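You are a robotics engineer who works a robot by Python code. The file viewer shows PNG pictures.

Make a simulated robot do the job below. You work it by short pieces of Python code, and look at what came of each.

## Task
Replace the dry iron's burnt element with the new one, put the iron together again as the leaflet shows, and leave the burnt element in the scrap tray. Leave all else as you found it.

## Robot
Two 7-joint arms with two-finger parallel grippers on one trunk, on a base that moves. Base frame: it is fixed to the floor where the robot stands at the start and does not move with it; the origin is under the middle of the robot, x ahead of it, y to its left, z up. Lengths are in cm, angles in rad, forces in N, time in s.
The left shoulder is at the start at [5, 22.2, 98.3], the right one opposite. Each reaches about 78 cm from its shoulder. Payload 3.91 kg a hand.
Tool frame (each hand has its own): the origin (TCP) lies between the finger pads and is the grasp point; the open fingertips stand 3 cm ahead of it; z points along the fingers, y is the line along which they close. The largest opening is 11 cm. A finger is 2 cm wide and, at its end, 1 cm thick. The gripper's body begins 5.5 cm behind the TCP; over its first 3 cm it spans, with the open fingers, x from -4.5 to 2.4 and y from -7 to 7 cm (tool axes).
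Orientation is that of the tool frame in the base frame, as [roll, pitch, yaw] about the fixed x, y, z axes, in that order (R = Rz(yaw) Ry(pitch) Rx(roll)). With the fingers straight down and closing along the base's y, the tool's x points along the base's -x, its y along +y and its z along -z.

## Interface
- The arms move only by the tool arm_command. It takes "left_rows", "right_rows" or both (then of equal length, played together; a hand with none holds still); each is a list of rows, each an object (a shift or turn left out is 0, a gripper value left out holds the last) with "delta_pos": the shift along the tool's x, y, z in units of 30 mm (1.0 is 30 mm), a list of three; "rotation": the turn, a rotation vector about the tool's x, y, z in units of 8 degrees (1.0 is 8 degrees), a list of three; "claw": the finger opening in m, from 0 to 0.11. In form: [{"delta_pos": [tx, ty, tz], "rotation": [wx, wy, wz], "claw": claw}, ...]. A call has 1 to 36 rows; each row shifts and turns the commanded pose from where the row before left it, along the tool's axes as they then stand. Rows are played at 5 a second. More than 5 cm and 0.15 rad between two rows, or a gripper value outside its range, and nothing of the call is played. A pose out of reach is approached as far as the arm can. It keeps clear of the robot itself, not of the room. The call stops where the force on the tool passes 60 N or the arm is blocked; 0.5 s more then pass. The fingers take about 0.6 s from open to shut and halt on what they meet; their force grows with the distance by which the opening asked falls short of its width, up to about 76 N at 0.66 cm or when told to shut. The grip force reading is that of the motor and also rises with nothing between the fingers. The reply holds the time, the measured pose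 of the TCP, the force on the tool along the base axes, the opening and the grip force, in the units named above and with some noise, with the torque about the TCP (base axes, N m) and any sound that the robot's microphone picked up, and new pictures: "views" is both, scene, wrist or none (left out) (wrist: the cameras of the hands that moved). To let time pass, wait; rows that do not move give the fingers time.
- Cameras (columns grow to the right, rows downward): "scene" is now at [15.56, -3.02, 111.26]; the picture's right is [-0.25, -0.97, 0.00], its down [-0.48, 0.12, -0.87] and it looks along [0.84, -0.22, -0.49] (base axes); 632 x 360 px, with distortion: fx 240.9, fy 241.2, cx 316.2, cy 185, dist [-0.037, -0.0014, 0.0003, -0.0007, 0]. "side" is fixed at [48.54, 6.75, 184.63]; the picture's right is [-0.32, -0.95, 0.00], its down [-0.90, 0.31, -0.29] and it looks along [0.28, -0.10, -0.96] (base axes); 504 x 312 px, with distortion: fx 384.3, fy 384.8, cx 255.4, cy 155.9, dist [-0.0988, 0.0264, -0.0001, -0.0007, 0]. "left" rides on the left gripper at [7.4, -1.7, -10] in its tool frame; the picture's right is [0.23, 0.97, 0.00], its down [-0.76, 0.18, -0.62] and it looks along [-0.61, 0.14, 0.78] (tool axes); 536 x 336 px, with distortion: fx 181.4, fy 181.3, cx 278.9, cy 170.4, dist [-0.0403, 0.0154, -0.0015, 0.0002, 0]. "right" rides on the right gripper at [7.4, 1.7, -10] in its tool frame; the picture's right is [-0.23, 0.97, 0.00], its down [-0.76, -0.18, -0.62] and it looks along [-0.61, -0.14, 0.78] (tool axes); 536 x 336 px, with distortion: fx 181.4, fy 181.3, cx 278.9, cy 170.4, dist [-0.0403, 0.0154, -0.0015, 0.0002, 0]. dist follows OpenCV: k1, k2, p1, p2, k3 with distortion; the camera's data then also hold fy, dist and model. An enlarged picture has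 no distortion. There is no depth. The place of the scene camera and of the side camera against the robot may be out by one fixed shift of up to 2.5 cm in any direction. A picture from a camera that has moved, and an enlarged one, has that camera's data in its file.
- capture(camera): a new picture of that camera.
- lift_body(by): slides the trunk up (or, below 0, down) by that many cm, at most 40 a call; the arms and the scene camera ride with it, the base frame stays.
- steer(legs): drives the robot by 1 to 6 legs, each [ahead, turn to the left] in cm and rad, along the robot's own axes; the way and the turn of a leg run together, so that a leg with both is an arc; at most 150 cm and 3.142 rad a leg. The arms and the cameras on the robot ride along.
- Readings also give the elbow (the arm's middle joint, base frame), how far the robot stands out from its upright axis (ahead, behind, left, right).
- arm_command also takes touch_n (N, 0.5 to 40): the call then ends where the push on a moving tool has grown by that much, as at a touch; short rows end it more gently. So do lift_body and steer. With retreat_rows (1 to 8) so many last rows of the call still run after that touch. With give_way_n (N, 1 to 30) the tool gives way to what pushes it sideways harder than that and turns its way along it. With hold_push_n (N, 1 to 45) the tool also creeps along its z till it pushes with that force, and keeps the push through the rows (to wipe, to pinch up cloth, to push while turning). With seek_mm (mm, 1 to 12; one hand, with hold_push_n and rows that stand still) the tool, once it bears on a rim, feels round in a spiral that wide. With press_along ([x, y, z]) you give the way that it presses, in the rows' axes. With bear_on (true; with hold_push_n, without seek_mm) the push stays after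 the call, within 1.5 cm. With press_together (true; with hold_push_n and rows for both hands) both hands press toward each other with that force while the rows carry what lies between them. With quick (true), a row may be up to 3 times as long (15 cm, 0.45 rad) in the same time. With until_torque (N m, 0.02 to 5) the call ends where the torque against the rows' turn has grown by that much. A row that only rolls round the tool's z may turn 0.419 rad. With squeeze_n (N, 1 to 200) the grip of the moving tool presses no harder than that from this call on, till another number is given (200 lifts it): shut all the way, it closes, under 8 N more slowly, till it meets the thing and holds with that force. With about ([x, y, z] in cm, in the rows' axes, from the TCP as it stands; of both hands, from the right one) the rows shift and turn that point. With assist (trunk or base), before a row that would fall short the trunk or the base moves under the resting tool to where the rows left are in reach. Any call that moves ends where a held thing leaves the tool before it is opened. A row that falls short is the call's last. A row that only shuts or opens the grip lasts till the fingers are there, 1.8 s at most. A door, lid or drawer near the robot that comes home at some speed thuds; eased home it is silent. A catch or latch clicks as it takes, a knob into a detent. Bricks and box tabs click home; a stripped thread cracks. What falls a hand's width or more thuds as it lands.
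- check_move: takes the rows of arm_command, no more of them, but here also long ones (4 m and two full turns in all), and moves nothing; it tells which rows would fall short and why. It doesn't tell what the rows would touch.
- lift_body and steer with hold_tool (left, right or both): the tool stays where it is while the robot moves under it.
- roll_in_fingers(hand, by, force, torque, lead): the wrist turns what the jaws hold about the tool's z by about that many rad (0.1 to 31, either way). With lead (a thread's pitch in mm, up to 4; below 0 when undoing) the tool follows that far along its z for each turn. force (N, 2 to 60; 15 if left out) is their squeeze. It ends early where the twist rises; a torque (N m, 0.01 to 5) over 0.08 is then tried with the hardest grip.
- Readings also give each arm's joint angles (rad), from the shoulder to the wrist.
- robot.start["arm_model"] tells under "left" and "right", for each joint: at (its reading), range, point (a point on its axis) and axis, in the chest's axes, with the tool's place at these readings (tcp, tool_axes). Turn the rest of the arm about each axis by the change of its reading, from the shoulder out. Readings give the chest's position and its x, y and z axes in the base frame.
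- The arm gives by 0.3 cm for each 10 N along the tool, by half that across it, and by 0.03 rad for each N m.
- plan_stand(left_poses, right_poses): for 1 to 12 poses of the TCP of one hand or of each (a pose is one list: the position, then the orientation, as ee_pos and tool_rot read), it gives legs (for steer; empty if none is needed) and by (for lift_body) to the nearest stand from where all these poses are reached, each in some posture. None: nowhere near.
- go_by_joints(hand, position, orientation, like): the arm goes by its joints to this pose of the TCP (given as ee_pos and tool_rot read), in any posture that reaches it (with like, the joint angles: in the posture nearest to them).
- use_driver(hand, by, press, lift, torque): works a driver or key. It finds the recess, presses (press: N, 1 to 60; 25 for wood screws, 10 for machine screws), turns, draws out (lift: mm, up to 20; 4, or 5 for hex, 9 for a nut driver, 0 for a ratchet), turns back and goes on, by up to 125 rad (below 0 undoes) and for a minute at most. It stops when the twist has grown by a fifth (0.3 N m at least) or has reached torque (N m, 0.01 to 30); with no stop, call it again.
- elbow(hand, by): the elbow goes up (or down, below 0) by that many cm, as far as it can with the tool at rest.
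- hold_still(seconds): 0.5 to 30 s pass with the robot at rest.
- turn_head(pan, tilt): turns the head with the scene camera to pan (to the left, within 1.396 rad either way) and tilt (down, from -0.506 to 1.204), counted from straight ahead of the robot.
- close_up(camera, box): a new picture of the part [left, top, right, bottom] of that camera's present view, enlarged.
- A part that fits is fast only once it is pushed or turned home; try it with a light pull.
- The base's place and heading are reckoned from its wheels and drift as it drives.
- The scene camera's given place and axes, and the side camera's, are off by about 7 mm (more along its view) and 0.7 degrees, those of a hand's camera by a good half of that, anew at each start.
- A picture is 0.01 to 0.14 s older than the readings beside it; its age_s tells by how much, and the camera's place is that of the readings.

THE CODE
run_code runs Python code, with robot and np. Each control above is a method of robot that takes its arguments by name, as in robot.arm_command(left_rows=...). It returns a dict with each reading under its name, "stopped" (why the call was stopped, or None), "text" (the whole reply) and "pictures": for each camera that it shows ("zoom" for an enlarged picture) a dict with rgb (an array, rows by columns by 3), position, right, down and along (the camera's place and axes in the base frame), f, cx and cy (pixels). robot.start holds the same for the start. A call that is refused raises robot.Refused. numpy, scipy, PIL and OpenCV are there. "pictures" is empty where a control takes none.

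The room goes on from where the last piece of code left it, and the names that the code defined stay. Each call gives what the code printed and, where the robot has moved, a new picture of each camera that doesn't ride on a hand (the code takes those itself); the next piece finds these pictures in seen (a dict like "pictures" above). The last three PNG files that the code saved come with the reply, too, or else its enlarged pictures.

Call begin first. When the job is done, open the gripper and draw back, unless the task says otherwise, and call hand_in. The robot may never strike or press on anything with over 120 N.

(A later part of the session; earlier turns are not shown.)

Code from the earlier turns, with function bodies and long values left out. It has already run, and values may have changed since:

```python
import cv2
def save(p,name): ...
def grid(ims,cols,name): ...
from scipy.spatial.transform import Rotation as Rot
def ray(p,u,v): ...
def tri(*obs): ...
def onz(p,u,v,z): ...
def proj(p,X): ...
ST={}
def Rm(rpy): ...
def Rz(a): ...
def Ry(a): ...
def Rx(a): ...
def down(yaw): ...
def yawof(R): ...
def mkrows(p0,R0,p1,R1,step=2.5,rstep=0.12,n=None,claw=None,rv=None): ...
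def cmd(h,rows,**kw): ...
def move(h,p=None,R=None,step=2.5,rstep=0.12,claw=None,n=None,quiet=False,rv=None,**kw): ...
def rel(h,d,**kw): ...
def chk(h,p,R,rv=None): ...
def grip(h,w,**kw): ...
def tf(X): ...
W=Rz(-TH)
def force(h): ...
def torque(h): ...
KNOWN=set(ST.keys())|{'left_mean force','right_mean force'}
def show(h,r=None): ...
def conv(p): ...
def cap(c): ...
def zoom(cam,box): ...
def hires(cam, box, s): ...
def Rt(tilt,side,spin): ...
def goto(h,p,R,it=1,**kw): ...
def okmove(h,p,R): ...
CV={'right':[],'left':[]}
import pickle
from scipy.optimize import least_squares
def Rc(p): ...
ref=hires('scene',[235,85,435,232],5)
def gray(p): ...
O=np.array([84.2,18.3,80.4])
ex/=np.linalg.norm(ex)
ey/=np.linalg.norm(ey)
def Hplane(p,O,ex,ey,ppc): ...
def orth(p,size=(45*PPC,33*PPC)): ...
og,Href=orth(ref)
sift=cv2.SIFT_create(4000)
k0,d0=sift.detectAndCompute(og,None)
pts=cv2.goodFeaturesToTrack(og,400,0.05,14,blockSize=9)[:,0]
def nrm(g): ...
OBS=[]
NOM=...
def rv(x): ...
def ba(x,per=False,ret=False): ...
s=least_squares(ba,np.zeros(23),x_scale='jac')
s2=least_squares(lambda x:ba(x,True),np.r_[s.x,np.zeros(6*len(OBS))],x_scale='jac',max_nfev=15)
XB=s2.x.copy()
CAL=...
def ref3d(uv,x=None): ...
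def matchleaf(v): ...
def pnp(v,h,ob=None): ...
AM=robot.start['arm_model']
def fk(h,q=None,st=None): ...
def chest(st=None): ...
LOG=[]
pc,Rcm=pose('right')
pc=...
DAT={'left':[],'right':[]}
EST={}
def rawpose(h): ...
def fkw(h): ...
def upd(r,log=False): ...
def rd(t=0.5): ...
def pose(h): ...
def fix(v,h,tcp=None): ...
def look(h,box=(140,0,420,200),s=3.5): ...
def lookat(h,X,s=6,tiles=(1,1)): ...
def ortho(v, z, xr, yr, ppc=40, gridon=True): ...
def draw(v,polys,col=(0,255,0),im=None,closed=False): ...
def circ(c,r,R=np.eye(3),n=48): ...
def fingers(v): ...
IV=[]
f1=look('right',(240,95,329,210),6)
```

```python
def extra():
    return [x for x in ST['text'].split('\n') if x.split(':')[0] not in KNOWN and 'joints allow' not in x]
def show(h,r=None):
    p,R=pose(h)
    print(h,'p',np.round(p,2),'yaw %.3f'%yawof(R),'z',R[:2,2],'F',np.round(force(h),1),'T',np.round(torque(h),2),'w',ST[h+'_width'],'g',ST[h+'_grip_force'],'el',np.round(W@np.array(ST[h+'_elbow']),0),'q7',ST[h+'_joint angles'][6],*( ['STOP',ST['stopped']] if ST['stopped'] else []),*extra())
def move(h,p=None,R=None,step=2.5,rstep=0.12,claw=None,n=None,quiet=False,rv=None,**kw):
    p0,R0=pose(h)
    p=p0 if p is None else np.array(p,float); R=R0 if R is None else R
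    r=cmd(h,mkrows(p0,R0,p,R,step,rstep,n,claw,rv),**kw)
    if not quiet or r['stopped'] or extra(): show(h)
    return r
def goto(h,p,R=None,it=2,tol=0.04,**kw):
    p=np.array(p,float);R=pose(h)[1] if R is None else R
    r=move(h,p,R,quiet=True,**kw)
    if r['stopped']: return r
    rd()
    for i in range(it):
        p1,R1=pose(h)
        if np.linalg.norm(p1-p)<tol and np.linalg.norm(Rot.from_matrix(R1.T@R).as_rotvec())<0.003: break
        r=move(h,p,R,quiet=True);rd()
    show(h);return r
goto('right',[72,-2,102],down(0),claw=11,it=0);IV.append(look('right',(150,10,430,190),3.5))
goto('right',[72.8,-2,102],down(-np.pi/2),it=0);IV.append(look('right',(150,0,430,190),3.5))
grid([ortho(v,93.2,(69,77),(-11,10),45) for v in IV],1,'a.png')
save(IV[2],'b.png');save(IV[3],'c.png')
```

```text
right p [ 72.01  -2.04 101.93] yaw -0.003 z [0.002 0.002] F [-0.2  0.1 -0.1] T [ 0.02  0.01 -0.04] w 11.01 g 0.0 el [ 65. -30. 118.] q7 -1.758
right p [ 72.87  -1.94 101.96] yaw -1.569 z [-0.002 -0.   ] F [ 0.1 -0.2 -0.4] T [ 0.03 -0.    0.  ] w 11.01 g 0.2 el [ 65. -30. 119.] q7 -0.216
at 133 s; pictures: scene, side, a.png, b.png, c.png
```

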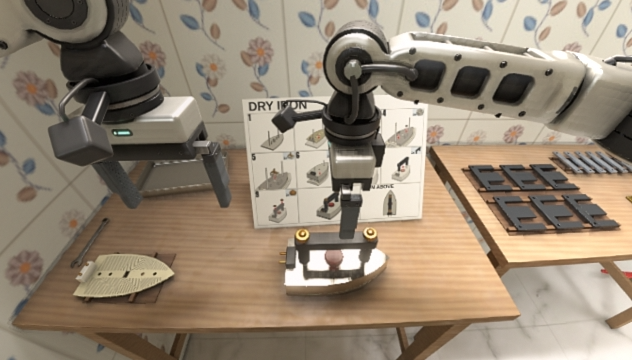

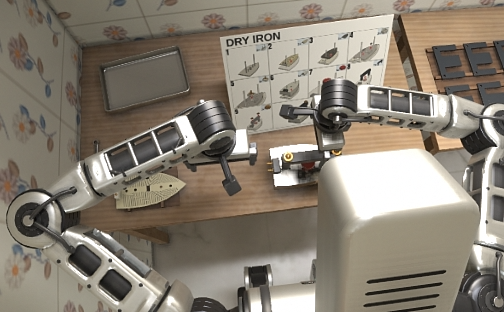

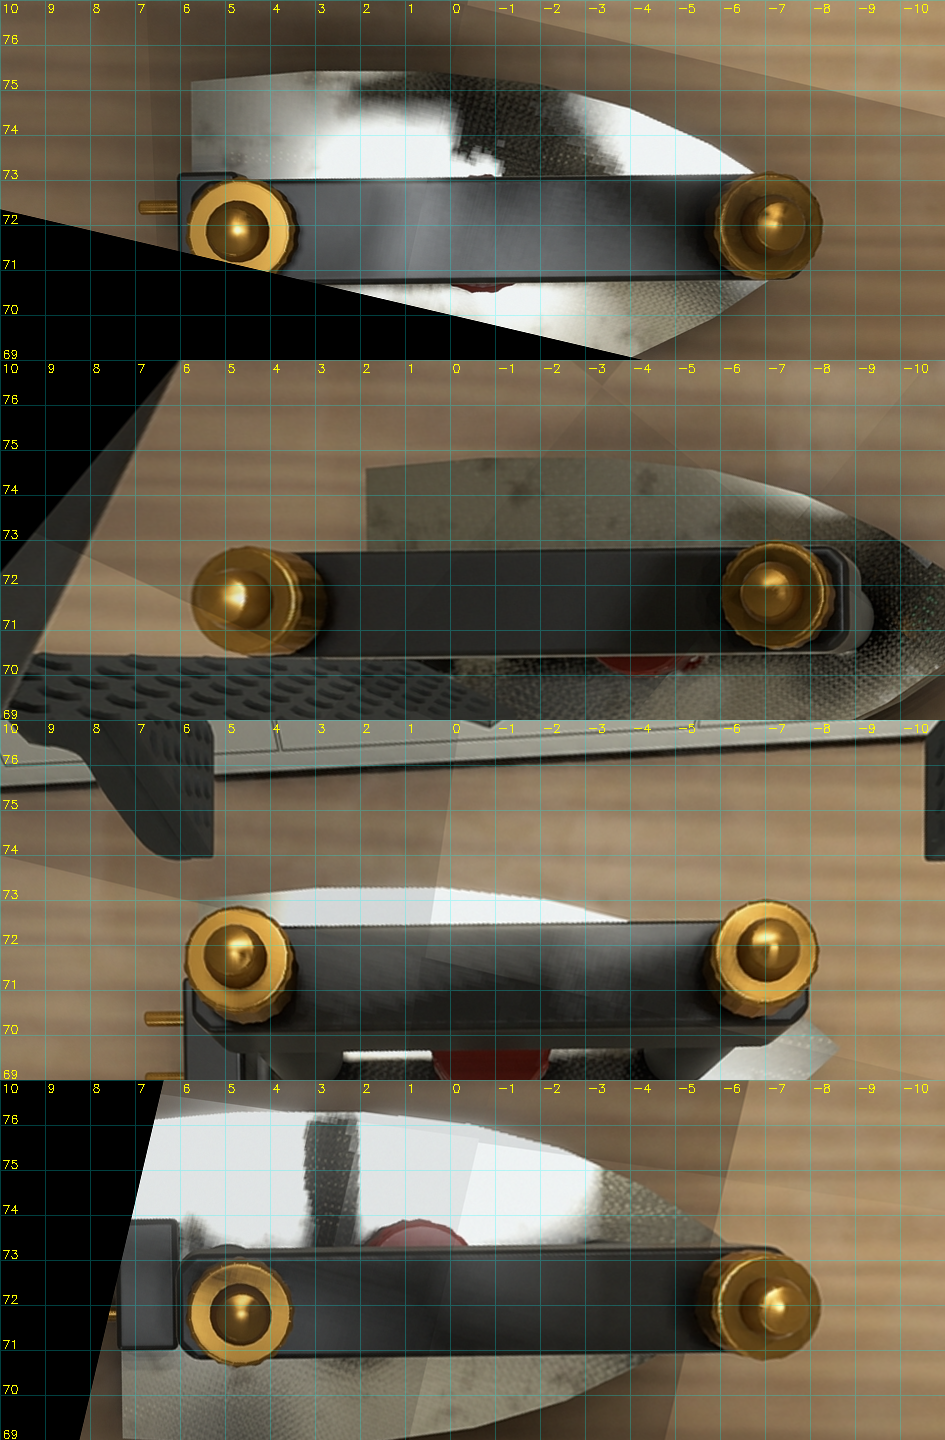

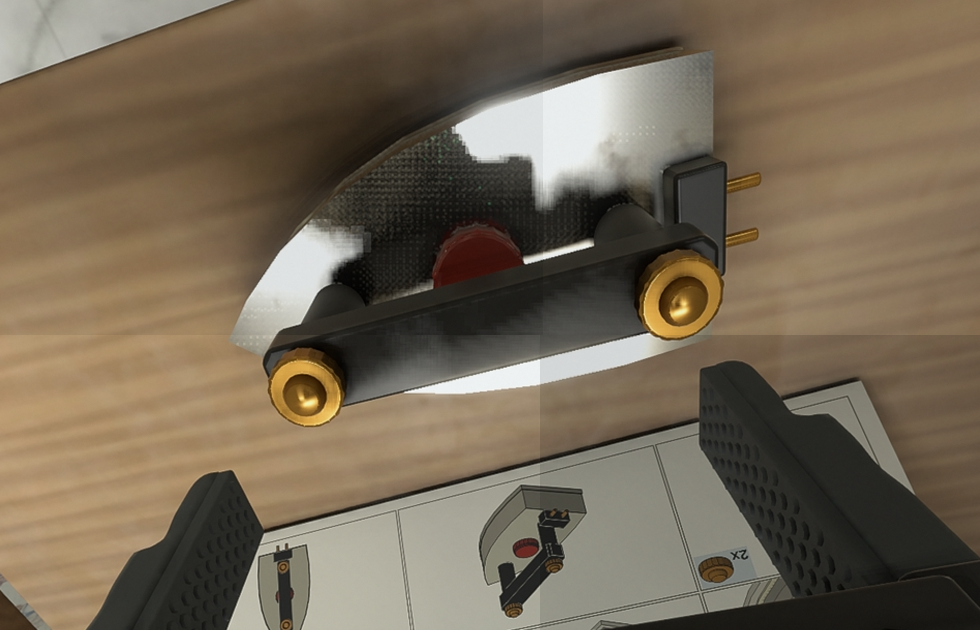

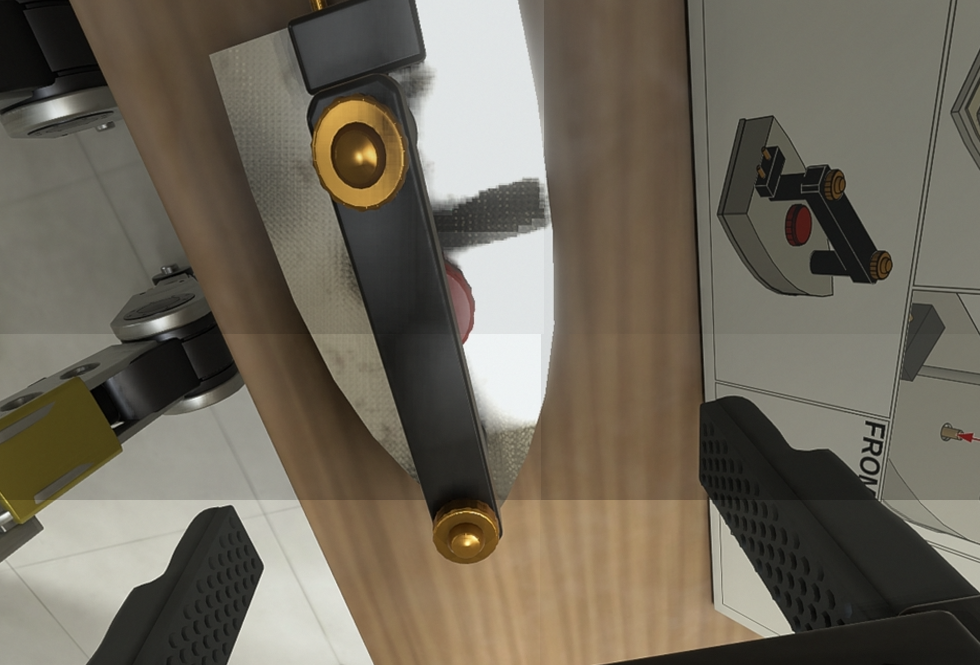

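```python
print('cover near',tri((IV[2],714,51),(IV[3],209,54)))
print('cover far',tri((IV[0],767,206),(IV[1],673,568)))
print('tip',tri((IV[1],476,117),(IV[2],230,337)))
print('leaf',tri((IV[0],943,289),(IV[2],861,380)),tri((IV[0],148,513),(IV[1],5,84),(IV[3],715,603)))
print('block',tri((IV[2],677,177),(IV[3],303,88)))
grid([ortho(v,92.8,(70,74),(y-2,y+2),90) for y in (4.7,-7.3) for v in IV],4,'a.png')
grid([ortho(v,84.2,(65,79),(-14,12),30) for v in IV],2,'b.png')
```

```text
cover near (array([66.745,  8.109, 84.933]), [0.06, 0.06])
cover far (array([76.761,  8.295, 84.648]), [0.16, 0.16])
tip (array([ 71.831, -12.159,  84.623]), [0.06, 0.06])
leaf (array([83.096, 17.627, 79.956]), [0.04, 0.04]) (array([ 85.261, -24.642,  80.091]), [0.2, 0.05, 0.15])
block (array([69.806,  6.437, 86.717]), [0.03, 0.03])
at 133 s; pictures: a.png, b.png
```

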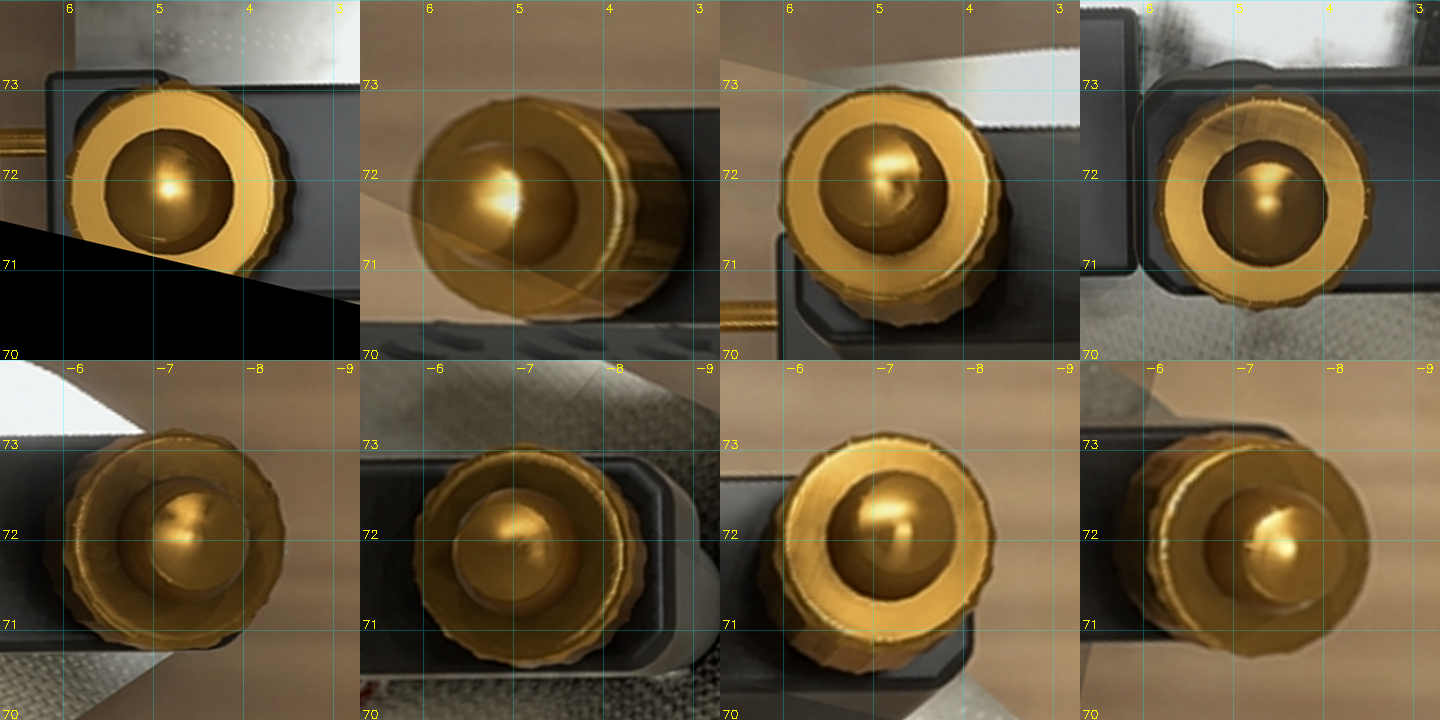

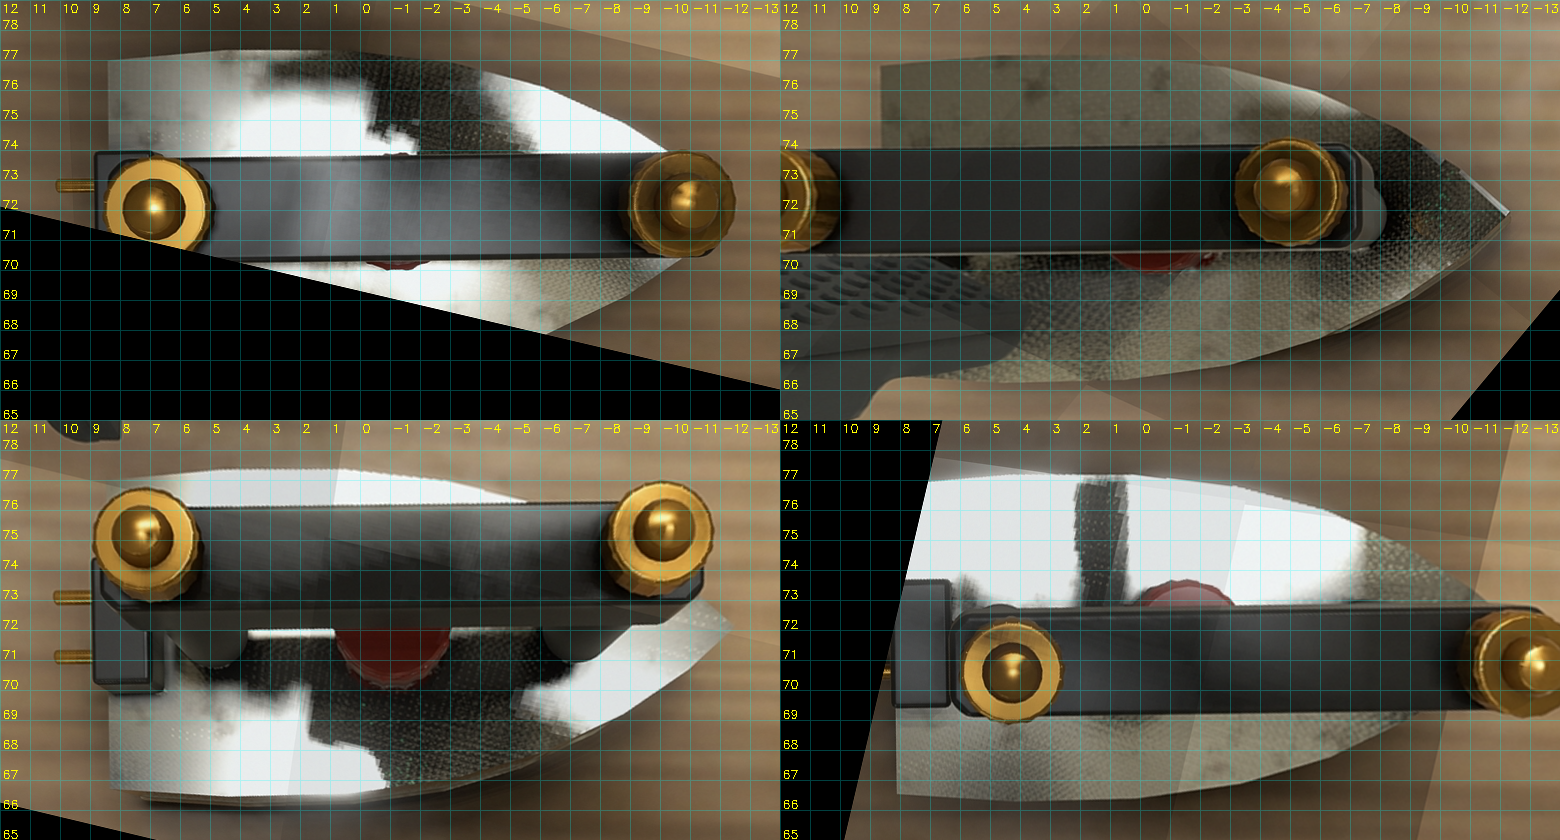

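```python
CV2={'right':[],'left':[]}
views2=[([76,-3,106],0.5,0,0),([76,-3,106],0.5,0,-0.9),([76,-3,106],0.5,0,0.9),([76,-3,106],0.45,0,1.9),([76,-3,106],0.45,0,3.0),([76,-3,106],0.45,0,4.0),([78,-3,108],0.2,0,3.0),([79,-9,104],0.4,0.4,1.6),([80,2,104],0.4,-0.35,1.6),([84,-3,100],0.4,0,0.0),([79,-3,100],0.95,0,0.0),([86,-3,102],0.0,0,0.0),([70,-3,112],0.65,0,0.3)]
def spinmove(h,p,t,s,sp):
    R=Rt(t,s,sp)
    if not okmove(h,p,R): return False
    goto(h,np.array(p,float),R,it=0);rd(1.0);return True
for p,t,s,sp in views2:
    if spinmove('right',p,t,s,sp): CV2['right'].append(look('right',[160,20,400,175],2.2))
goto('right',[68,-24,108],down(0),it=0)
grid([cv2.resize(v['rgb'],None,fx=.6,fy=.6) for v in CV2['right']],4,'a.png')
```

```text
right p [ 75.78  -3.04 106.06] yaw 0.001 z [ 0.481 -0.002] F [-0.3 -0.  -0.3] T [-0.02 -0.01  0.  ] w 11.01 g 0.0 el [ 63. -32. 124.] q7 -1.59
right p [ 76.08  -2.93 106.1 ] yaw 0.963 z [0.484 0.003] F [-0.3 -0.4 -0. ] T [ 0.02 -0.01  0.  ] w 11.01 g 0.0 el [ 63. -32. 125.] q7 -2.471
right p [ 75.96  -3.19 105.94] yaw -0.957 z [0.48  0.003] F [ 0.2  0.4 -0.1] T [ 0.    0.   -0.02] w 11.01 g 0.0 el [ 64. -32. 121.] q7 -0.728
right p [ 76.1   -3.06 106.  ] yaw -1.875 z [ 0.436 -0.005] F [-0.3 -0.2  0.2] T [0.01 0.01 0.  ] w 11.01 g 0.0 el [ 64. -31. 118.] q7 0.211
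right p [ 75.99  -2.92 105.96] yaw -2.983 z [0.429 0.005] F [-0.2 -0.1 -0. ] T [ 0.01 -0.02 -0.02] w 11.01 g 0.0 el [ 64. -31. 116.] q7 1.276
right p [ 75.83  -3.   105.88] yaw 2.226 z [ 0.437 -0.005] F [-0.6  0.1 -0.1] T [-0.03 -0.03  0.01] w 11.01 g 0.1 el [ 64. -31. 117.] q7 2.283
right p [ 78.15  -2.85 108.02] yaw -2.996 z [0.198 0.002] F [-0.4  0.1 -0.4] T [-0.01 -0.01 -0.01] w 11.01 g 0.1 el [ 65. -29. 119.] q7 1.107
right p [ 78.95  -9.19 104.13] yaw -1.600 z [0.389 0.359] F [0.4 0.  0.2] T [ 0.01  0.01 -0.01] w 11.01 g 0.1 el [ 57. -41. 115.] q7 -0.321
right p [ 80.02   1.94 104.09] yaw -1.599 z [ 0.391 -0.316] F [ 0.2 -0.1  0.4] T [-0.04  0.02 -0.01] w 11.01 g 0.0 el [ 67. -20. 122.] q7 -0.227
right p [84.04 -2.88 99.81] yaw -0.001 z [0.387 0.   ] F [-0.2  0.2 -0.1] T [ 0.   -0.01  0.02] w 11.01 g 0.1 el [ 65. -29. 121.] q7 -1.845
right p [78.91 -2.97 99.93] yaw 0.001 z [0.817 0.   ] F [0.1 0.2 0.3] T [ 0.03 -0.01 -0.02] w 11.01 g 0.2 el [ 64. -30. 120.] q7 -1.243
right p [ 86.08  -3.12 102.07] yaw -0.000 z [-0.003  0.   ] F [-0.1 -0.4  0.1] T [0.03 0.04 0.03] w 11.01 g 0.1 el [ 66. -24. 121.] q7 -2.267
right p [ 69.98  -3.03 111.99] yaw -0.369 z [0.604 0.001] F [-0.4 -0.1  0.1] T [-0.01 -0.02  0.02] w 11.01 g 0.1 el [ 61. -32. 130.] q7 -1.066
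right p [ 68.21 -23.87 108.01] yaw -0.000 z [-0.002 -0.002] F [0.1 0.4 0.2] T [-0.04 -0.02  0.04] w 11.01 g 0.0 el [ 50. -46. 123.] q7 -2.206
at 185 s; pictures: scene, side, a.png
```

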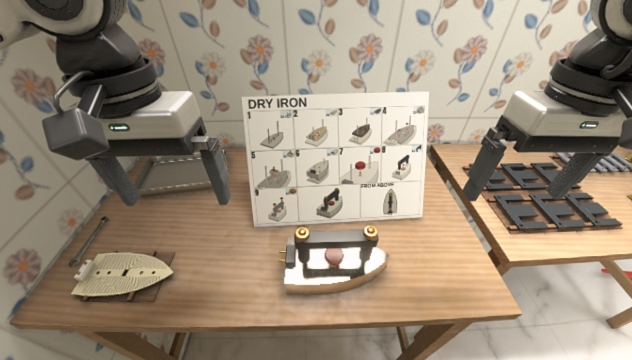

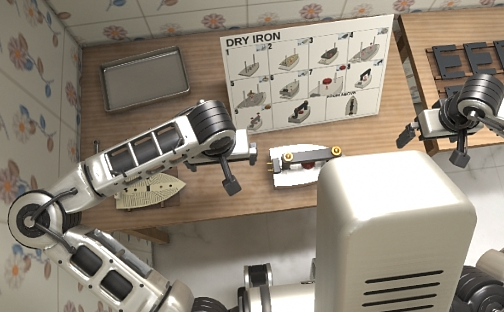

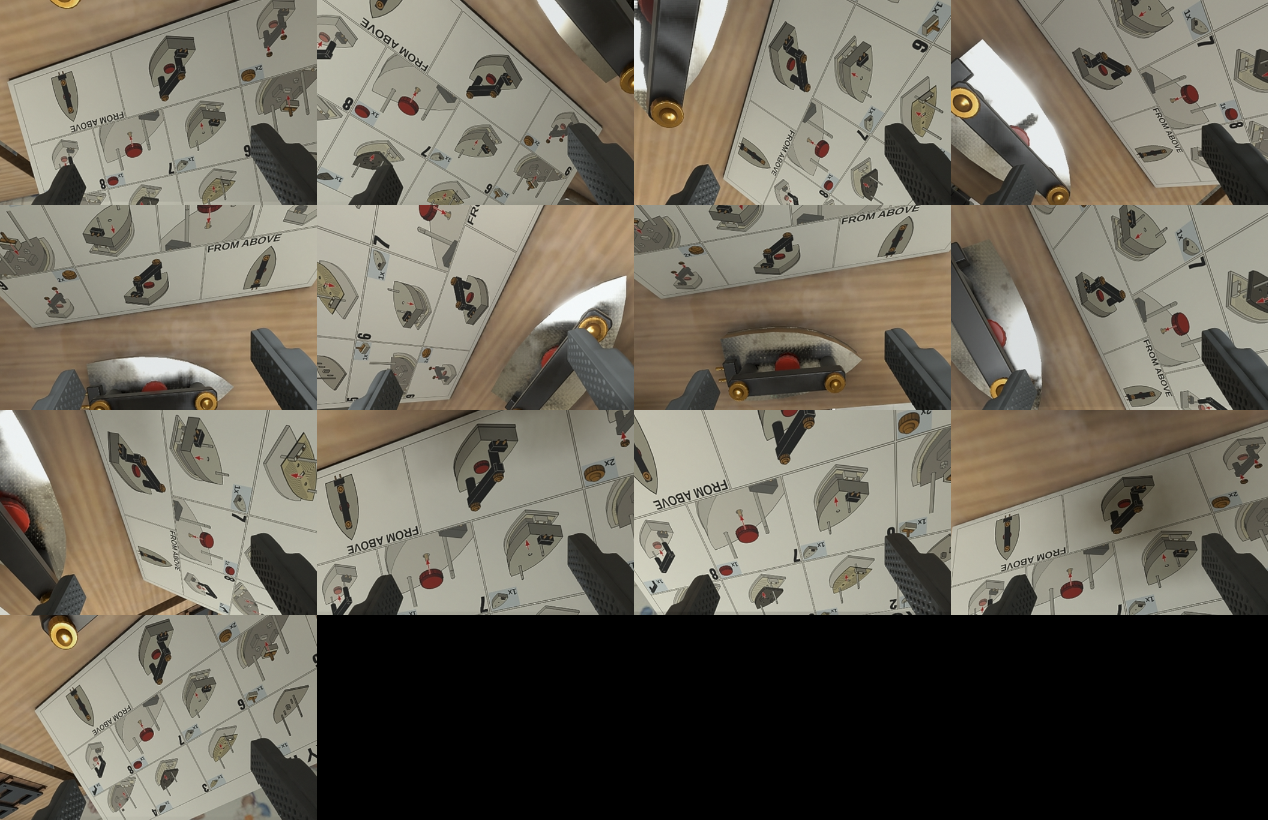

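```python
goto('left',[72,6,108],down(0),it=0)
for p,t,s,sp in views2:
    if spinmove('left',[p[0],-p[1],p[2]],t,-s,-sp if sp<2 else {3.0:-1.5,4.0:0.0}[sp]): CV2['left'].append(look('left',[160,20,400,175],2.2))
goto('left',[68,20,108],down(0),it=0)
pickle.dump(CV2,open('cv2.pkl','wb'))
n1=len(OBS)
for h in CV2:
    for v in CV2[h]:
        try: ob=matchleaf(v)
        except Exception as e: print('fail',e);continue
        if len(ob)<25: print('few');continue
        CV[h].append(v);OBS.append((h,len(CV[h])-1,ob))
# per-view pose by PnP, then linear hand-eye
def ba2(x):
    cs,Rs=ref['position']+x[0:3],Rc(ref)@rv(x[3:6])
    n=np.cross(ex,ey);Op=O+n*x[6];n=n+ex*x[7]+ey*x[8];res=[]
    for k,(h,iv,ob) in enumerate(OBS):
        ob=ob[::2]
        v=CV[h][iv];o=9 if h=='right' else 15
        d=np.c_[(ob[:,0]-ref['cx'])/ref['f'],(ob[:,1]-ref['cy'])/ref['f'],np.ones(len(ob))]@Rs.T
        X=cs+d*(((Op-cs)@n)/(d@n))[:,None]
        p,R=v['tcp'];p=p+x[23+6*k:26+6*k];R=rv(x[26+6*k:29+6*k])@R
        c=p+R@(NOM[h][0]+x[o:o+3]);Rr=R@NOM[h][1]@rv(x[o+3:o+6])
        Y=(X-c)@Rr;f=v['f']*(1+x[21+(h=='left')])
        res.append(np.r_[Y[:,0]/Y[:,2]*f+v['cx']-ob[:,2],Y[:,1]/Y[:,2]*f+v['cy']-ob[:,3]]/0.2)
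    res.append(x[21:23]/0.0005)
    sg=np.array([[.07]*3+[.002]*3 if k<n1 else [.045]*3+[.0012]*3 for k in range(len(OBS))])
    res.append((x[23:].reshape(-1,6)/sg).ravel());return np.concatenate(res)
s3=least_squares(ba2,np.r_[XB[:23],np.zeros(6*len(OBS))],x_scale='jac',max_nfev=12)
print(s3.x[:9],'\nright',s3.x[9:15],'\nleft',s3.x[15:21],s3.x[21:23]);print(s3.x[23:].reshape(-1,6)[n1:])
print(np.sqrt(np.diag(np.linalg.inv(s3.jac.T@s3.jac)))[9:21])
```

```text
left p [ 71.77   5.81 107.89] yaw 0.004 z [0.004 0.002] F [-0.4  0.2  0. ] T [-0.02  0.01  0.  ] w 11.0 g 0.1 el [ 65.  34. 127.] q7 1.388
left p [ 76.14   3.28 105.93] yaw -0.000 z [ 0.479 -0.006] F [-0.4  0.3  0.1] T [ 0.02 -0.05 -0.01] w 11.0 g 0.1 el [ 65.  32. 128.] q7 1.655
left p [ 76.04   2.95 106.16] yaw -0.970 z [0.476 0.004] F [-0.4  0.1 -0.3] T [-0.01 -0.02  0.01] w 11.0 g 0.1 el [ 65.  30. 129.] q7 0.759
left p [ 75.91   2.98 106.04] yaw 0.968 z [0.486 0.   ] F [-0.4  0.2 -0.4] T [-0.01  0.01  0.01] w 11.0 g 0.0 el [ 65.  32. 126.] q7 2.56
left hand would fall short: row 7, 8 (row 7: joint 6, 7 at its end (1 is at the shoulder); short by 0.1 cm and 0.087 rad; another posture of the arm reaches the last pose; with assist the robot looks for a place from which the rows are in reach)
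left p [ 76.05   3.05 105.84] yaw 1.506 z [ 0.431 -0.005] F [0.  0.1 0. ] T [0.02 0.   0.  ] w 11.0 g 0.1 el [ 66.  31. 118.] q7 3.005
left p [ 75.99   3.08 105.93] yaw -0.004 z [0.436 0.003] F [ 0.1 -0.2  0.1] T [-0.    0.02 -0.01] w 11.0 g 0.0 el [ 66.  32. 122.] q7 1.566
left p [ 77.97   3.   108.03] yaw 1.503 z [ 0.195 -0.   ] F [ 0.3  0.  -0.1] T [ 0.02 -0.02  0.02] w 11.0 g 0.0 el [ 67.  30. 120.] q7 2.826
left p [ 78.91   9.05 104.23] yaw 1.599 z [ 0.394 -0.354] F [-0.3  0.1  0.1] T [ 0.01 -0.03  0.01] w 11.0 g 0.1 el [ 61.  42. 113.] q7 2.955
left p [ 80.1   -2.09 103.98] yaw 1.598 z [0.389 0.309] F [-0.2  0.1 -0.1] T [0.02 0.01 0.  ] w 11.0 g 0.1 el [ 67.  20. 119.] q7 2.88
left p [84.14  3.04 99.87] yaw 0.002 z [0.387 0.006] F [-0.1 -0.1 -0.3] T [ 0.01  0.01 -0.01] w 11.0 g 0.0 el [ 67.  30. 120.] q7 1.337
left p [ 78.94   3.08 100.05] yaw -0.001 z [ 0.814 -0.003] F [ 0.  -0.2  0.2] T [0.01 0.   0.02] w 11.0 g 0.0 el [ 67.  31. 119.] q7 1.904
left p [ 85.94   2.93 101.83] yaw -0.002 z [ 0.004 -0.003] F [-0.2 -0.1 -0.2] T [ 0.02 -0.02  0.04] w 11.0 g 0.0 el [ 67.  25. 120.] q7 0.925
left p [ 70.12   3.08 112.19] yaw 0.372 z [ 0.603 -0.001] F [0.2 0.3 0.2] T [-0.02 -0.    0.01] w 11.0 g 0.0 el [ 65.  31. 127.] q7 2.119
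left p [ 68.03  20.08 107.96] yaw 0.001 z [-0.    -0.001] F [0.2 0.1 0.1] T [0.   0.   0.02] w 11.0 g 0.1 el [ 58.  46. 122.] q7 1.276
[-0.442 -0.501 -1.357  0.01  -0.002  0.006  1.401  0.009 -0.009] 
right [ 0.283 -0.207 -0.627 -0.007 -0.     0.003] 
left [ 0.242 -0.252 -0.449  0.005  0.    -0.001] [-0.     0.001]
[[ 0.069 -0.005  0.051 -0.001 -0.001  0.001]
 [-0.017 -0.089 -0.056 -0.     0.001 -0.   ]
 [-0.049  0.001  0.037 -0.001  0.001 -0.   ]
 [-0.035  0.086 -0.049  0.001 -0.001  0.   ]
 [-0.024 -0.01   0.001  0.     0.    -0.001]
 [ 0.041 -0.051  0.045  0.001 -0.001  0.   ]
 [ 0.03  -0.11   0.046  0.    -0.    -0.001]
 [ 0.076  0.023 -0.089 -0.001 -0.001 -0.001]
 [-0.037  0.039 -0.037 -0.001 -0.     0.001]
 [ 0.007  0.02   0.041  0.001 -0.    -0.   ]
 [-0.056 -0.022  0.024 -0.001  0.001  0.   ]
 [-0.01   0.028 -0.049 -0.    -0.    -0.   ]
 [ 0.104 -0.067  0.049 -0.001 -0.     0.   ]
 [-0.013  0.037  0.109  0.    -0.    -0.001]
 [-0.012  0.034  0.003 -0.     0.001  0.001]
 [ 0.02   0.025 -0.096  0.     0.001  0.001]
 [ 0.033  0.048 -0.013  0.     0.001  0.   ]
 [-0.024 -0.005 -0.02   0.001  0.     0.   ]
 [ 0.054  0.012  0.002 -0.    -0.001  0.   ]
 [ 0.009 -0.004  0.05  -0.    -0.001 -0.   ]
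 [-0.031  0.045 -0.021  0.001  0.    -0.001]
 [-0.122 -0.03  -0.026  0.001  0.001 -0.   ]
 [ 0.075 -0.085  0.043 -0.001  0.    -0.001]
 [ 0.039 -0.007  0.063  0.001 -0.001 -0.001]
 [ 0.024  0.009 -0.035 -0.001  0.001  0.001]]
[0.017 0.015 0.055 0.    0.001 0.001 0.019 0.017 0.055 0.    0.001 0.001]
at 234 s; pictures: scene, side, 432_zoom.png, 437_zoom.png, 438_zoom.png
```

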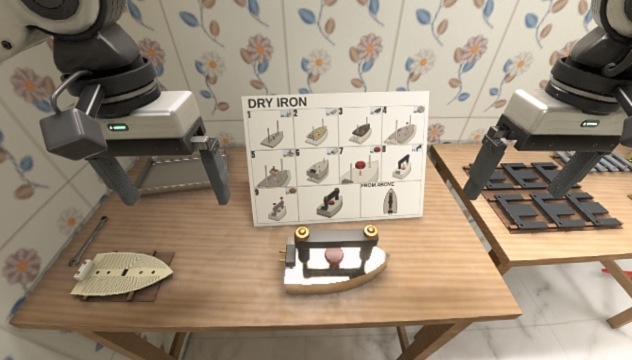

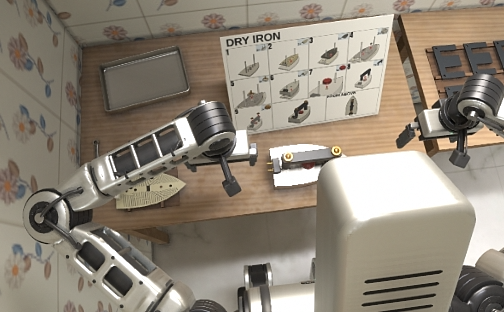

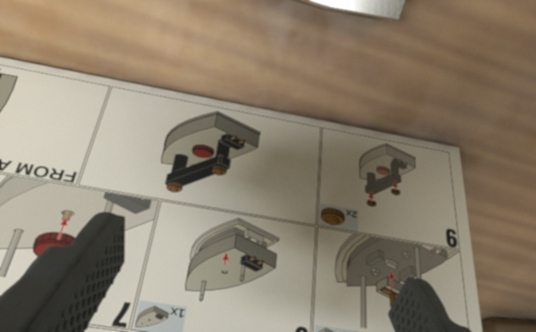

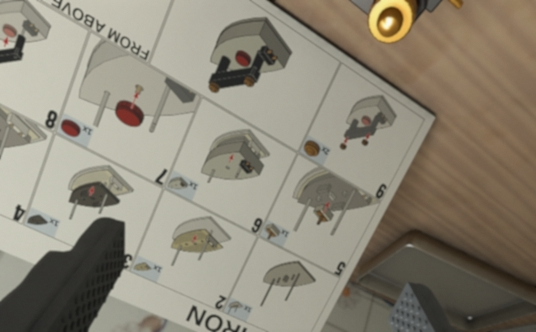

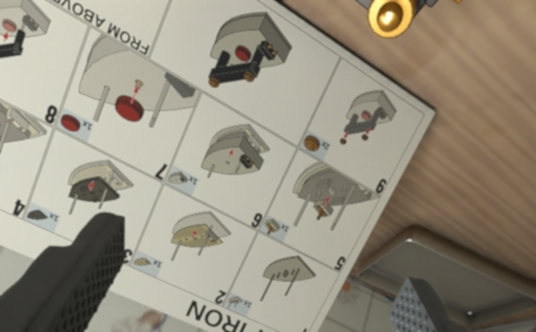

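```python
XB=s3.x.copy()
CAL={'right':(NOM['right'][0]+XB[9:12],NOM['right'][1]@rv(XB[12:15])),'left':(NOM['left'][0]+XB[15:18],NOM['left'][1]@rv(XB[18:21]))}
for v in IV+[f1]: fix(v,'right',v['tcp'])
grid([ortho(v,92.85,(70,74),(y-2,y+2),90) for y in (4.7,-7.3) for v in IV],4,'a.png')
save(draw(f1,fingers(f1)),'b.png')
goto('right',[72,-22,84.2],down(0),claw=0.5,it=0)
rel('right',[0,0,-1.8],step=0.1,touch_n=3);rd();show('right')
rel('right',[0,0,16])
goto('right',[71.8,-1.3,96],down(0),it=0)
rel('right',[0,0,-2],step=0.1,touch_n=3);rd();show('right')
rel('right',[0,0,4])
```

```text
right p [ 71.82 -21.91  84.48] yaw 0.001 z [-0.003 -0.004] F [-0.1 -0.1  0.1] T [0.05 0.01 0.  ] w 0.39 g 0.0 el [ 55. -42. 115.] q7 -2.176
right p [ 71.69 -22.    82.94] yaw 0.000 z [-0.004 -0.004] F [-1.  -0.6  0.5] T [ 0.03  0.02 -0.04] w 0.39 g 0.1 el [ 55. -42. 115.] q7 -2.175 STOP stopped in row 16 (right hand): the force on the tool changed by as much as was asked; the commanded pose now lies on the row's line, as far along as the tool got stopped in row 16 (right hand): the force on the tool changed by as much as was asked; the commanded pose now lies on the row's line, as far along as the tool got
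right p [ 71.69 -22.01  82.94] yaw 0.000 z [-0.004 -0.004] F [-0.1 -0.1  0.3] T [-0.    0.05  0.01] w 0.39 g 0.1 el [ 55. -42. 115.] q7 -2.175
right p [ 71.82 -22.1   99.14] yaw -0.000 z [ 0.001 -0.003] F [-0.4 -0.1  0.8] T [ 0.03 -0.03  0.03] w 0.39 g 0.1 el [ 53. -44. 121.] q7 -2.206
right p [71.91 -1.12 96.03] yaw 0.002 z [0.    0.004] F [0.3 0.  0. ] T [-0.03  0.03  0.  ] w 0.39 g 0.0 el [ 65. -29. 120.] q7 -1.749
right p [71.8  -1.34 94.73] yaw 0.000 z [-0.     0.002] F [ 0.1 -0.3  0.5] T [-0.03 -0.02  0.04] w 0.39 g 0.1 el [ 65. -29. 119.] q7 -1.744 STOP stopped in row 16 (right hand): the force on the tool changed by as much as was asked; the commanded pose now lies on the row's line, as far along as the tool got stopped in row 16 (right hand): the force on the tool changed by as much as was asked; the commanded pose now lies on the row's line, as far along as the tool got
right p [71.81 -1.29 94.76] yaw 0.000 z [-0.     0.005] F [ 0.  -0.6  0.3] T [ 0.04 -0.02  0.01] w 0.39 g 0.1 el [ 65. -29. 119.] q7 -1.744
right p [71.69 -1.28 98.75] yaw 0.002 z [-0.002  0.004] F [-0.  -0.3 -0.3] T [-0.02  0.02  0.02] w 0.39 g 0.1 el [ 65. -29. 121.] q7 -1.749
at 251 s; pictures: scene, side, a.png, b.png
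```

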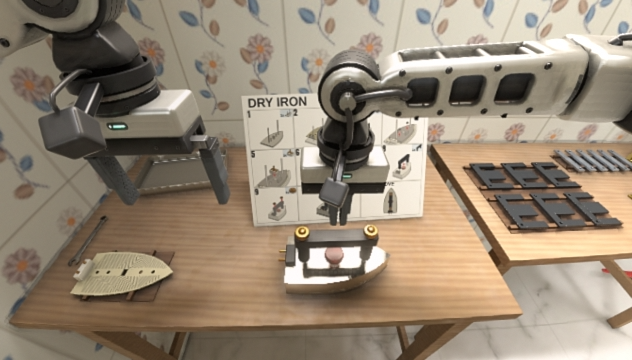

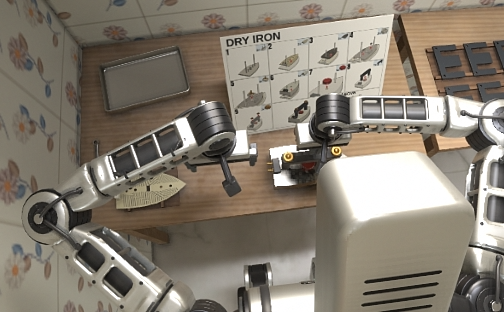

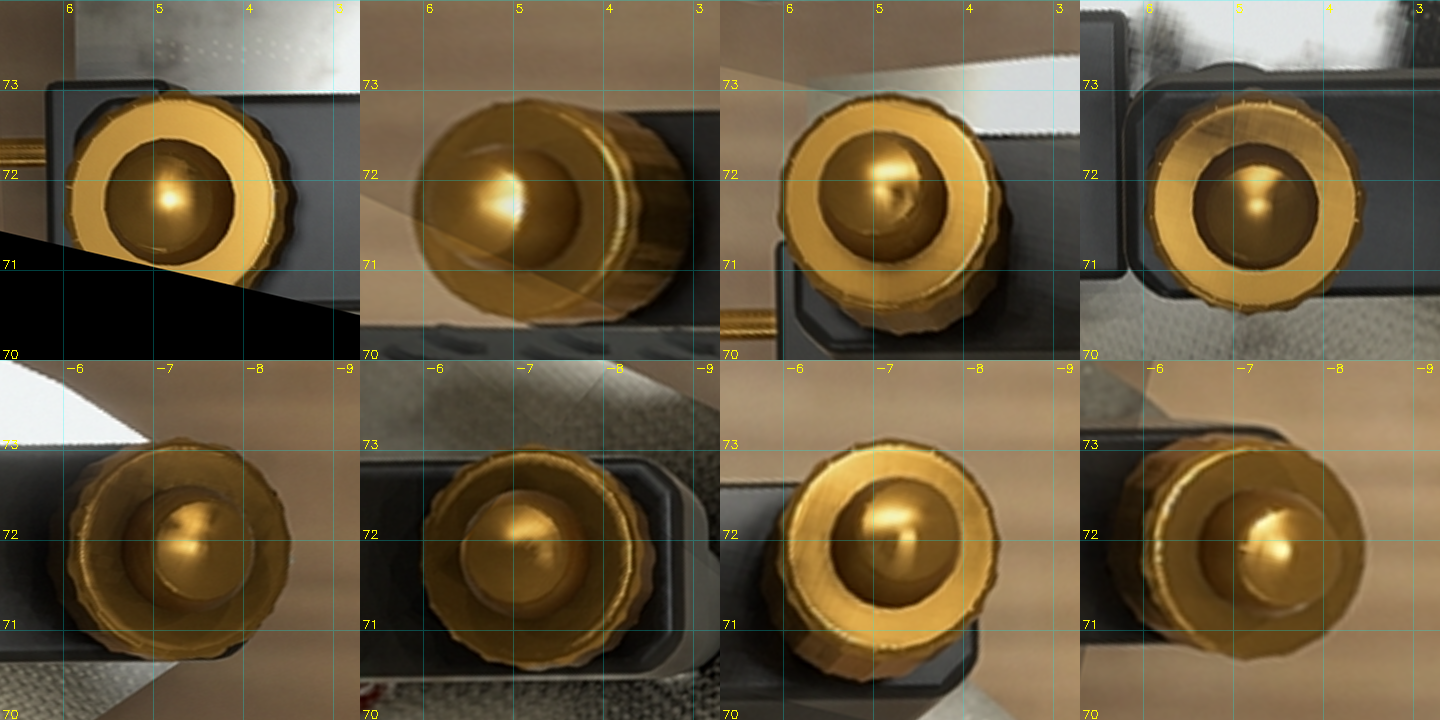

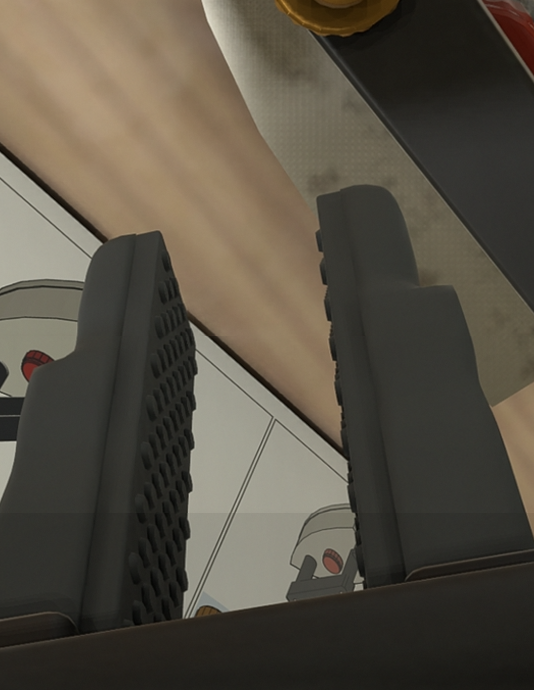

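```python
def extra():
    return [x[:230] for x in ST['text'].split('\n') if x.split(':')[0] not in KNOWN and 'joints allow' not in x and x!=ST['stopped']]
ZT=82.92
NF=np.array([71.88,-7.24]);NR=np.array([71.73,4.8])
goto('right',[*NF,98.5],down(-np.pi/2),claw=3.6)
goto('right',[*NF,94.95],down(-np.pi/2),step=1)
v=lookat('right',[*NF,92.8]);a=draw(v,[circ([*NF,92.85],1.2)]+fingers(v))
grip('right',0,squeeze_n=30);rd();show('right')
v=lookat('right',[*NF,92.8]);grid([a,draw(v,[circ([*NF,92.85],1.2)]+fingers(v))],2,'a.png')
for i in range(5):
    cmd('right',[{'rotation':[0,0,-0.25]}],until_torque=0.25);rd();show('right')
    if abs(torque('right')[2])>0.25: break
```

```text
right p [71.89 -7.22 98.45] yaw -1.566 z [0.003 0.001] F [-0.4 -0.2  0.2] T [-0.01 -0.01 -0.01] w 3.6 g 0.0 el [ 63. -34. 122.] q7 -0.271
right p [71.94 -7.25 94.93] yaw -1.575 z [-0.001 -0.004] F [ 0.1  0.  -0.1] T [ 0.   -0.02 -0.06] w 3.6 g 0.1 el [ 62. -34. 120.] q7 -0.258
right p [71.88 -7.26 94.9 ] yaw -1.574 z [-0.003 -0.005] F [-0.1 -0.1 -0. ] T [-0.01 -0.01  0.  ] w 2.38 g 29.6 el [ 62. -34. 120.] q7 -0.258
right p [71.88 -7.26 94.9 ] yaw -1.574 z [-0.003 -0.005] F [-0.   0.2 -0. ] T [0.03 0.01 0.02] w 2.38 g 29.3 el [ 62. -34. 120.] q7 -0.258
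right p [71.89 -7.22 94.94] yaw -1.539 z [-0.002 -0.004] F [-0.1  0.   0.2] T [ 0.02  0.   -0.04] w 2.38 g 29.5 el [ 62. -34. 120.] q7 -0.293
right p [71.88 -7.23 94.93] yaw -1.506 z [-0.002 -0.004] F [ 0.4 -0.   0.4] T [-0.04  0.   -0.06] w 2.38 g 29.3 el [ 62. -34. 120.] q7 -0.326
right p [71.87 -7.25 94.9 ] yaw -1.467 z [-0.002 -0.005] F [ 0.  -0.2  0. ] T [-0.01 -0.01 -0.03] w 2.38 g 29.6 el [ 62. -34. 120.] q7 -0.365
right p [71.86 -7.26 94.89] yaw -1.434 z [-0.003 -0.005] F [-0.3  0.6 -0.1] T [ 0.01 -0.02 -0.02] w 2.38 g 29.8 el [ 62. -34. 120.] q7 -0.398
right p [71.88 -7.22 94.94] yaw -1.401 z [-0.001 -0.004] F [-0.1  0.  -0. ] T [ 0.    0.   -0.02] w 2.38 g 29.5 el [ 62. -34. 120.] q7 -0.431
at 267 s; pictures: scene, side, a.png
```

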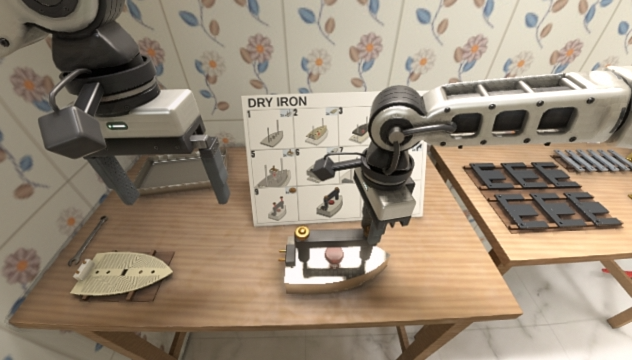

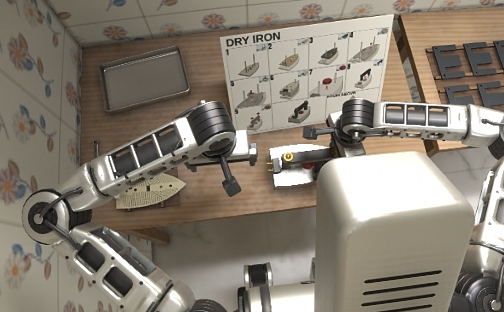

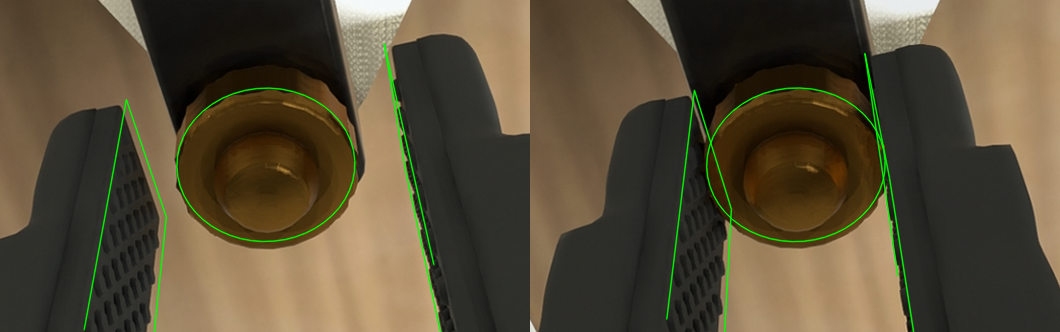

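```python
r=upd(robot.roll_in_fingers(hand='right',by=-12.57,force=20,lead=-1.0));print(r['text']);rd();show('right')
v=lookat('right',[*NF,92.8]);save(draw(v,[circ([*NF,92.85],1.2),circ([*NF,93.05],1.2)]),'a.png')
save(zoom('scene',[280,205,400,275]),'b.png')
```

```text
clock: 323.6
left_ee_pos: [70.77, 5.17, 107.97]
left_tool_rot: [-3.14, 0.0, 2.928]
left_force: [0.6, 0.9, 0.3]
left_mean force: [0.11, 0.03, 0.21]
left_torque: [0.01, 0.0, -0.02]
left_width: 11.0
left_grip_force: 0.1
left_joint angles: [1.726, 0.873, -1.424, 2.11, 1.796, -1.744, 1.272]
left_elbow: [66.32, 33.39, 121.86]
right_ee_pos: [68.74, -22.34, 95.14]
right_tool_rot: [3.138, 0.006, 1.532]
right_force: [-0.1, -0.1, -0.2]
right_mean force: [0.23, 0.0, 0.12]
right_torque: [0.01, 0.0, 0.0]
right_width: 3.76
right_grip_force: 0.0
right_joint angles: [1.363, 0.588, -1.459, 1.902, -1.74, 1.627, -0.452]
right_elbow: [53.43, -46.72, 113.14]
trunk travel left (down, up): [-42.3, 5.9]
robot x, y, heading: [31.65, -4.12, -0.218]
stands out: [45.9, 29.3, 50.0, 43.0]
chest position: [31.89, -3.82, 118.19]
chest axes: [[0.9751, -0.2217, 0.0], [0.2217, 0.9751, 0.0], [0.0, 0.0, 1.0]]
head pan, tilt: [0.002, 0.75]
fingers rolled: -12.566
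strokes: 6
right p [71.89 -7.31 95.18] yaw -1.398 z [ 0.003 -0.006] F [-0.2 -0.3 -0.6] T [-0.01 -0.01  0.01] w 3.76 g 0.1 el [ 62. -34. 113.] q7 -0.452
at 324 s; pictures: scene, side, a.png, b.png
```

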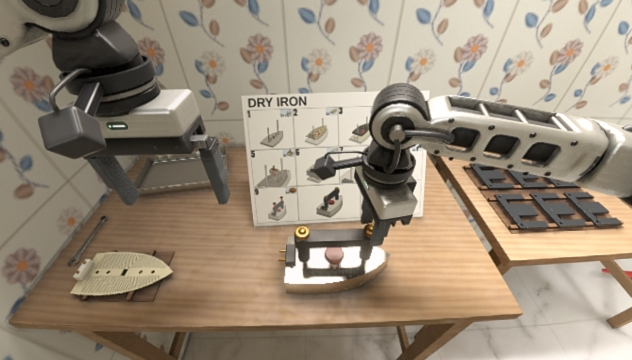

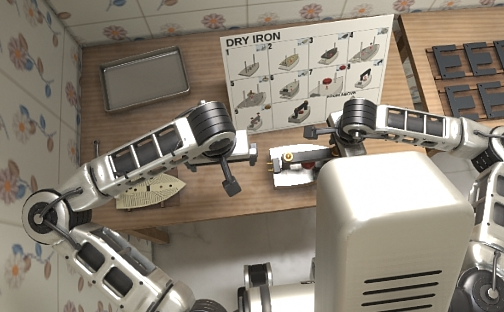

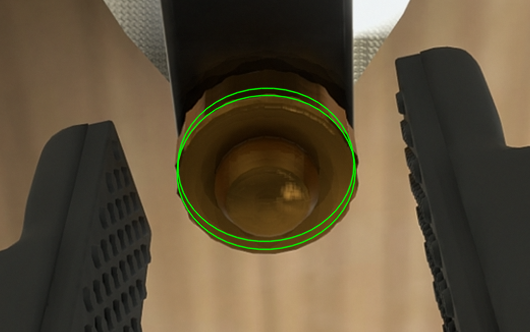

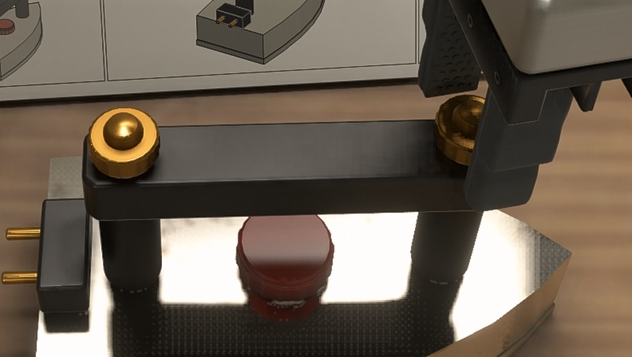

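```python
goto('right',[*NF,95.15],down(-1.4))
r=upd(robot.roll_in_fingers(hand='right',by=-31,force=20,lead=-1.0));show('right');rd();show('right')
v=lookat('right',[*NF,93.2]);save(draw(v,[circ([*NF,92.85],1.2),circ([*NF,93.55],1.2)]),'a.png')
save(zoom('scene',[280,205,400,275]),'b.png')
```

```text
right p [71.8  -7.24 95.19] yaw -1.405 z [-0.005  0.004] F [-0.   0.4 -0.2] T [-0.01  0.04  0.  ] w 3.76 g 0.0 el [ 62. -34. 113.] q7 -0.449
right p [71.75 -7.24 95.99] yaw 0.698 z [-0.004 -0.003] F [ 0.8 -0.   0.1] T [0.02 0.   0.02] w 2.35 g 19.6 el [ 62. -34. 113.] q7 -2.546 STOP it has come off its thread and is still held fingers rolled: -14.661 strokes: 6
right p [71.83 -7.19 96.12] yaw 0.698 z [-0.004 -0.003] F [ 0.3 -0.  -0.2] T [ 0.01 -0.01  0.  ] w 2.32 g 29.2 el [ 62. -34. 113.] q7 -2.546
at 385 s; pictures: scene, side, a.png, b.png
```

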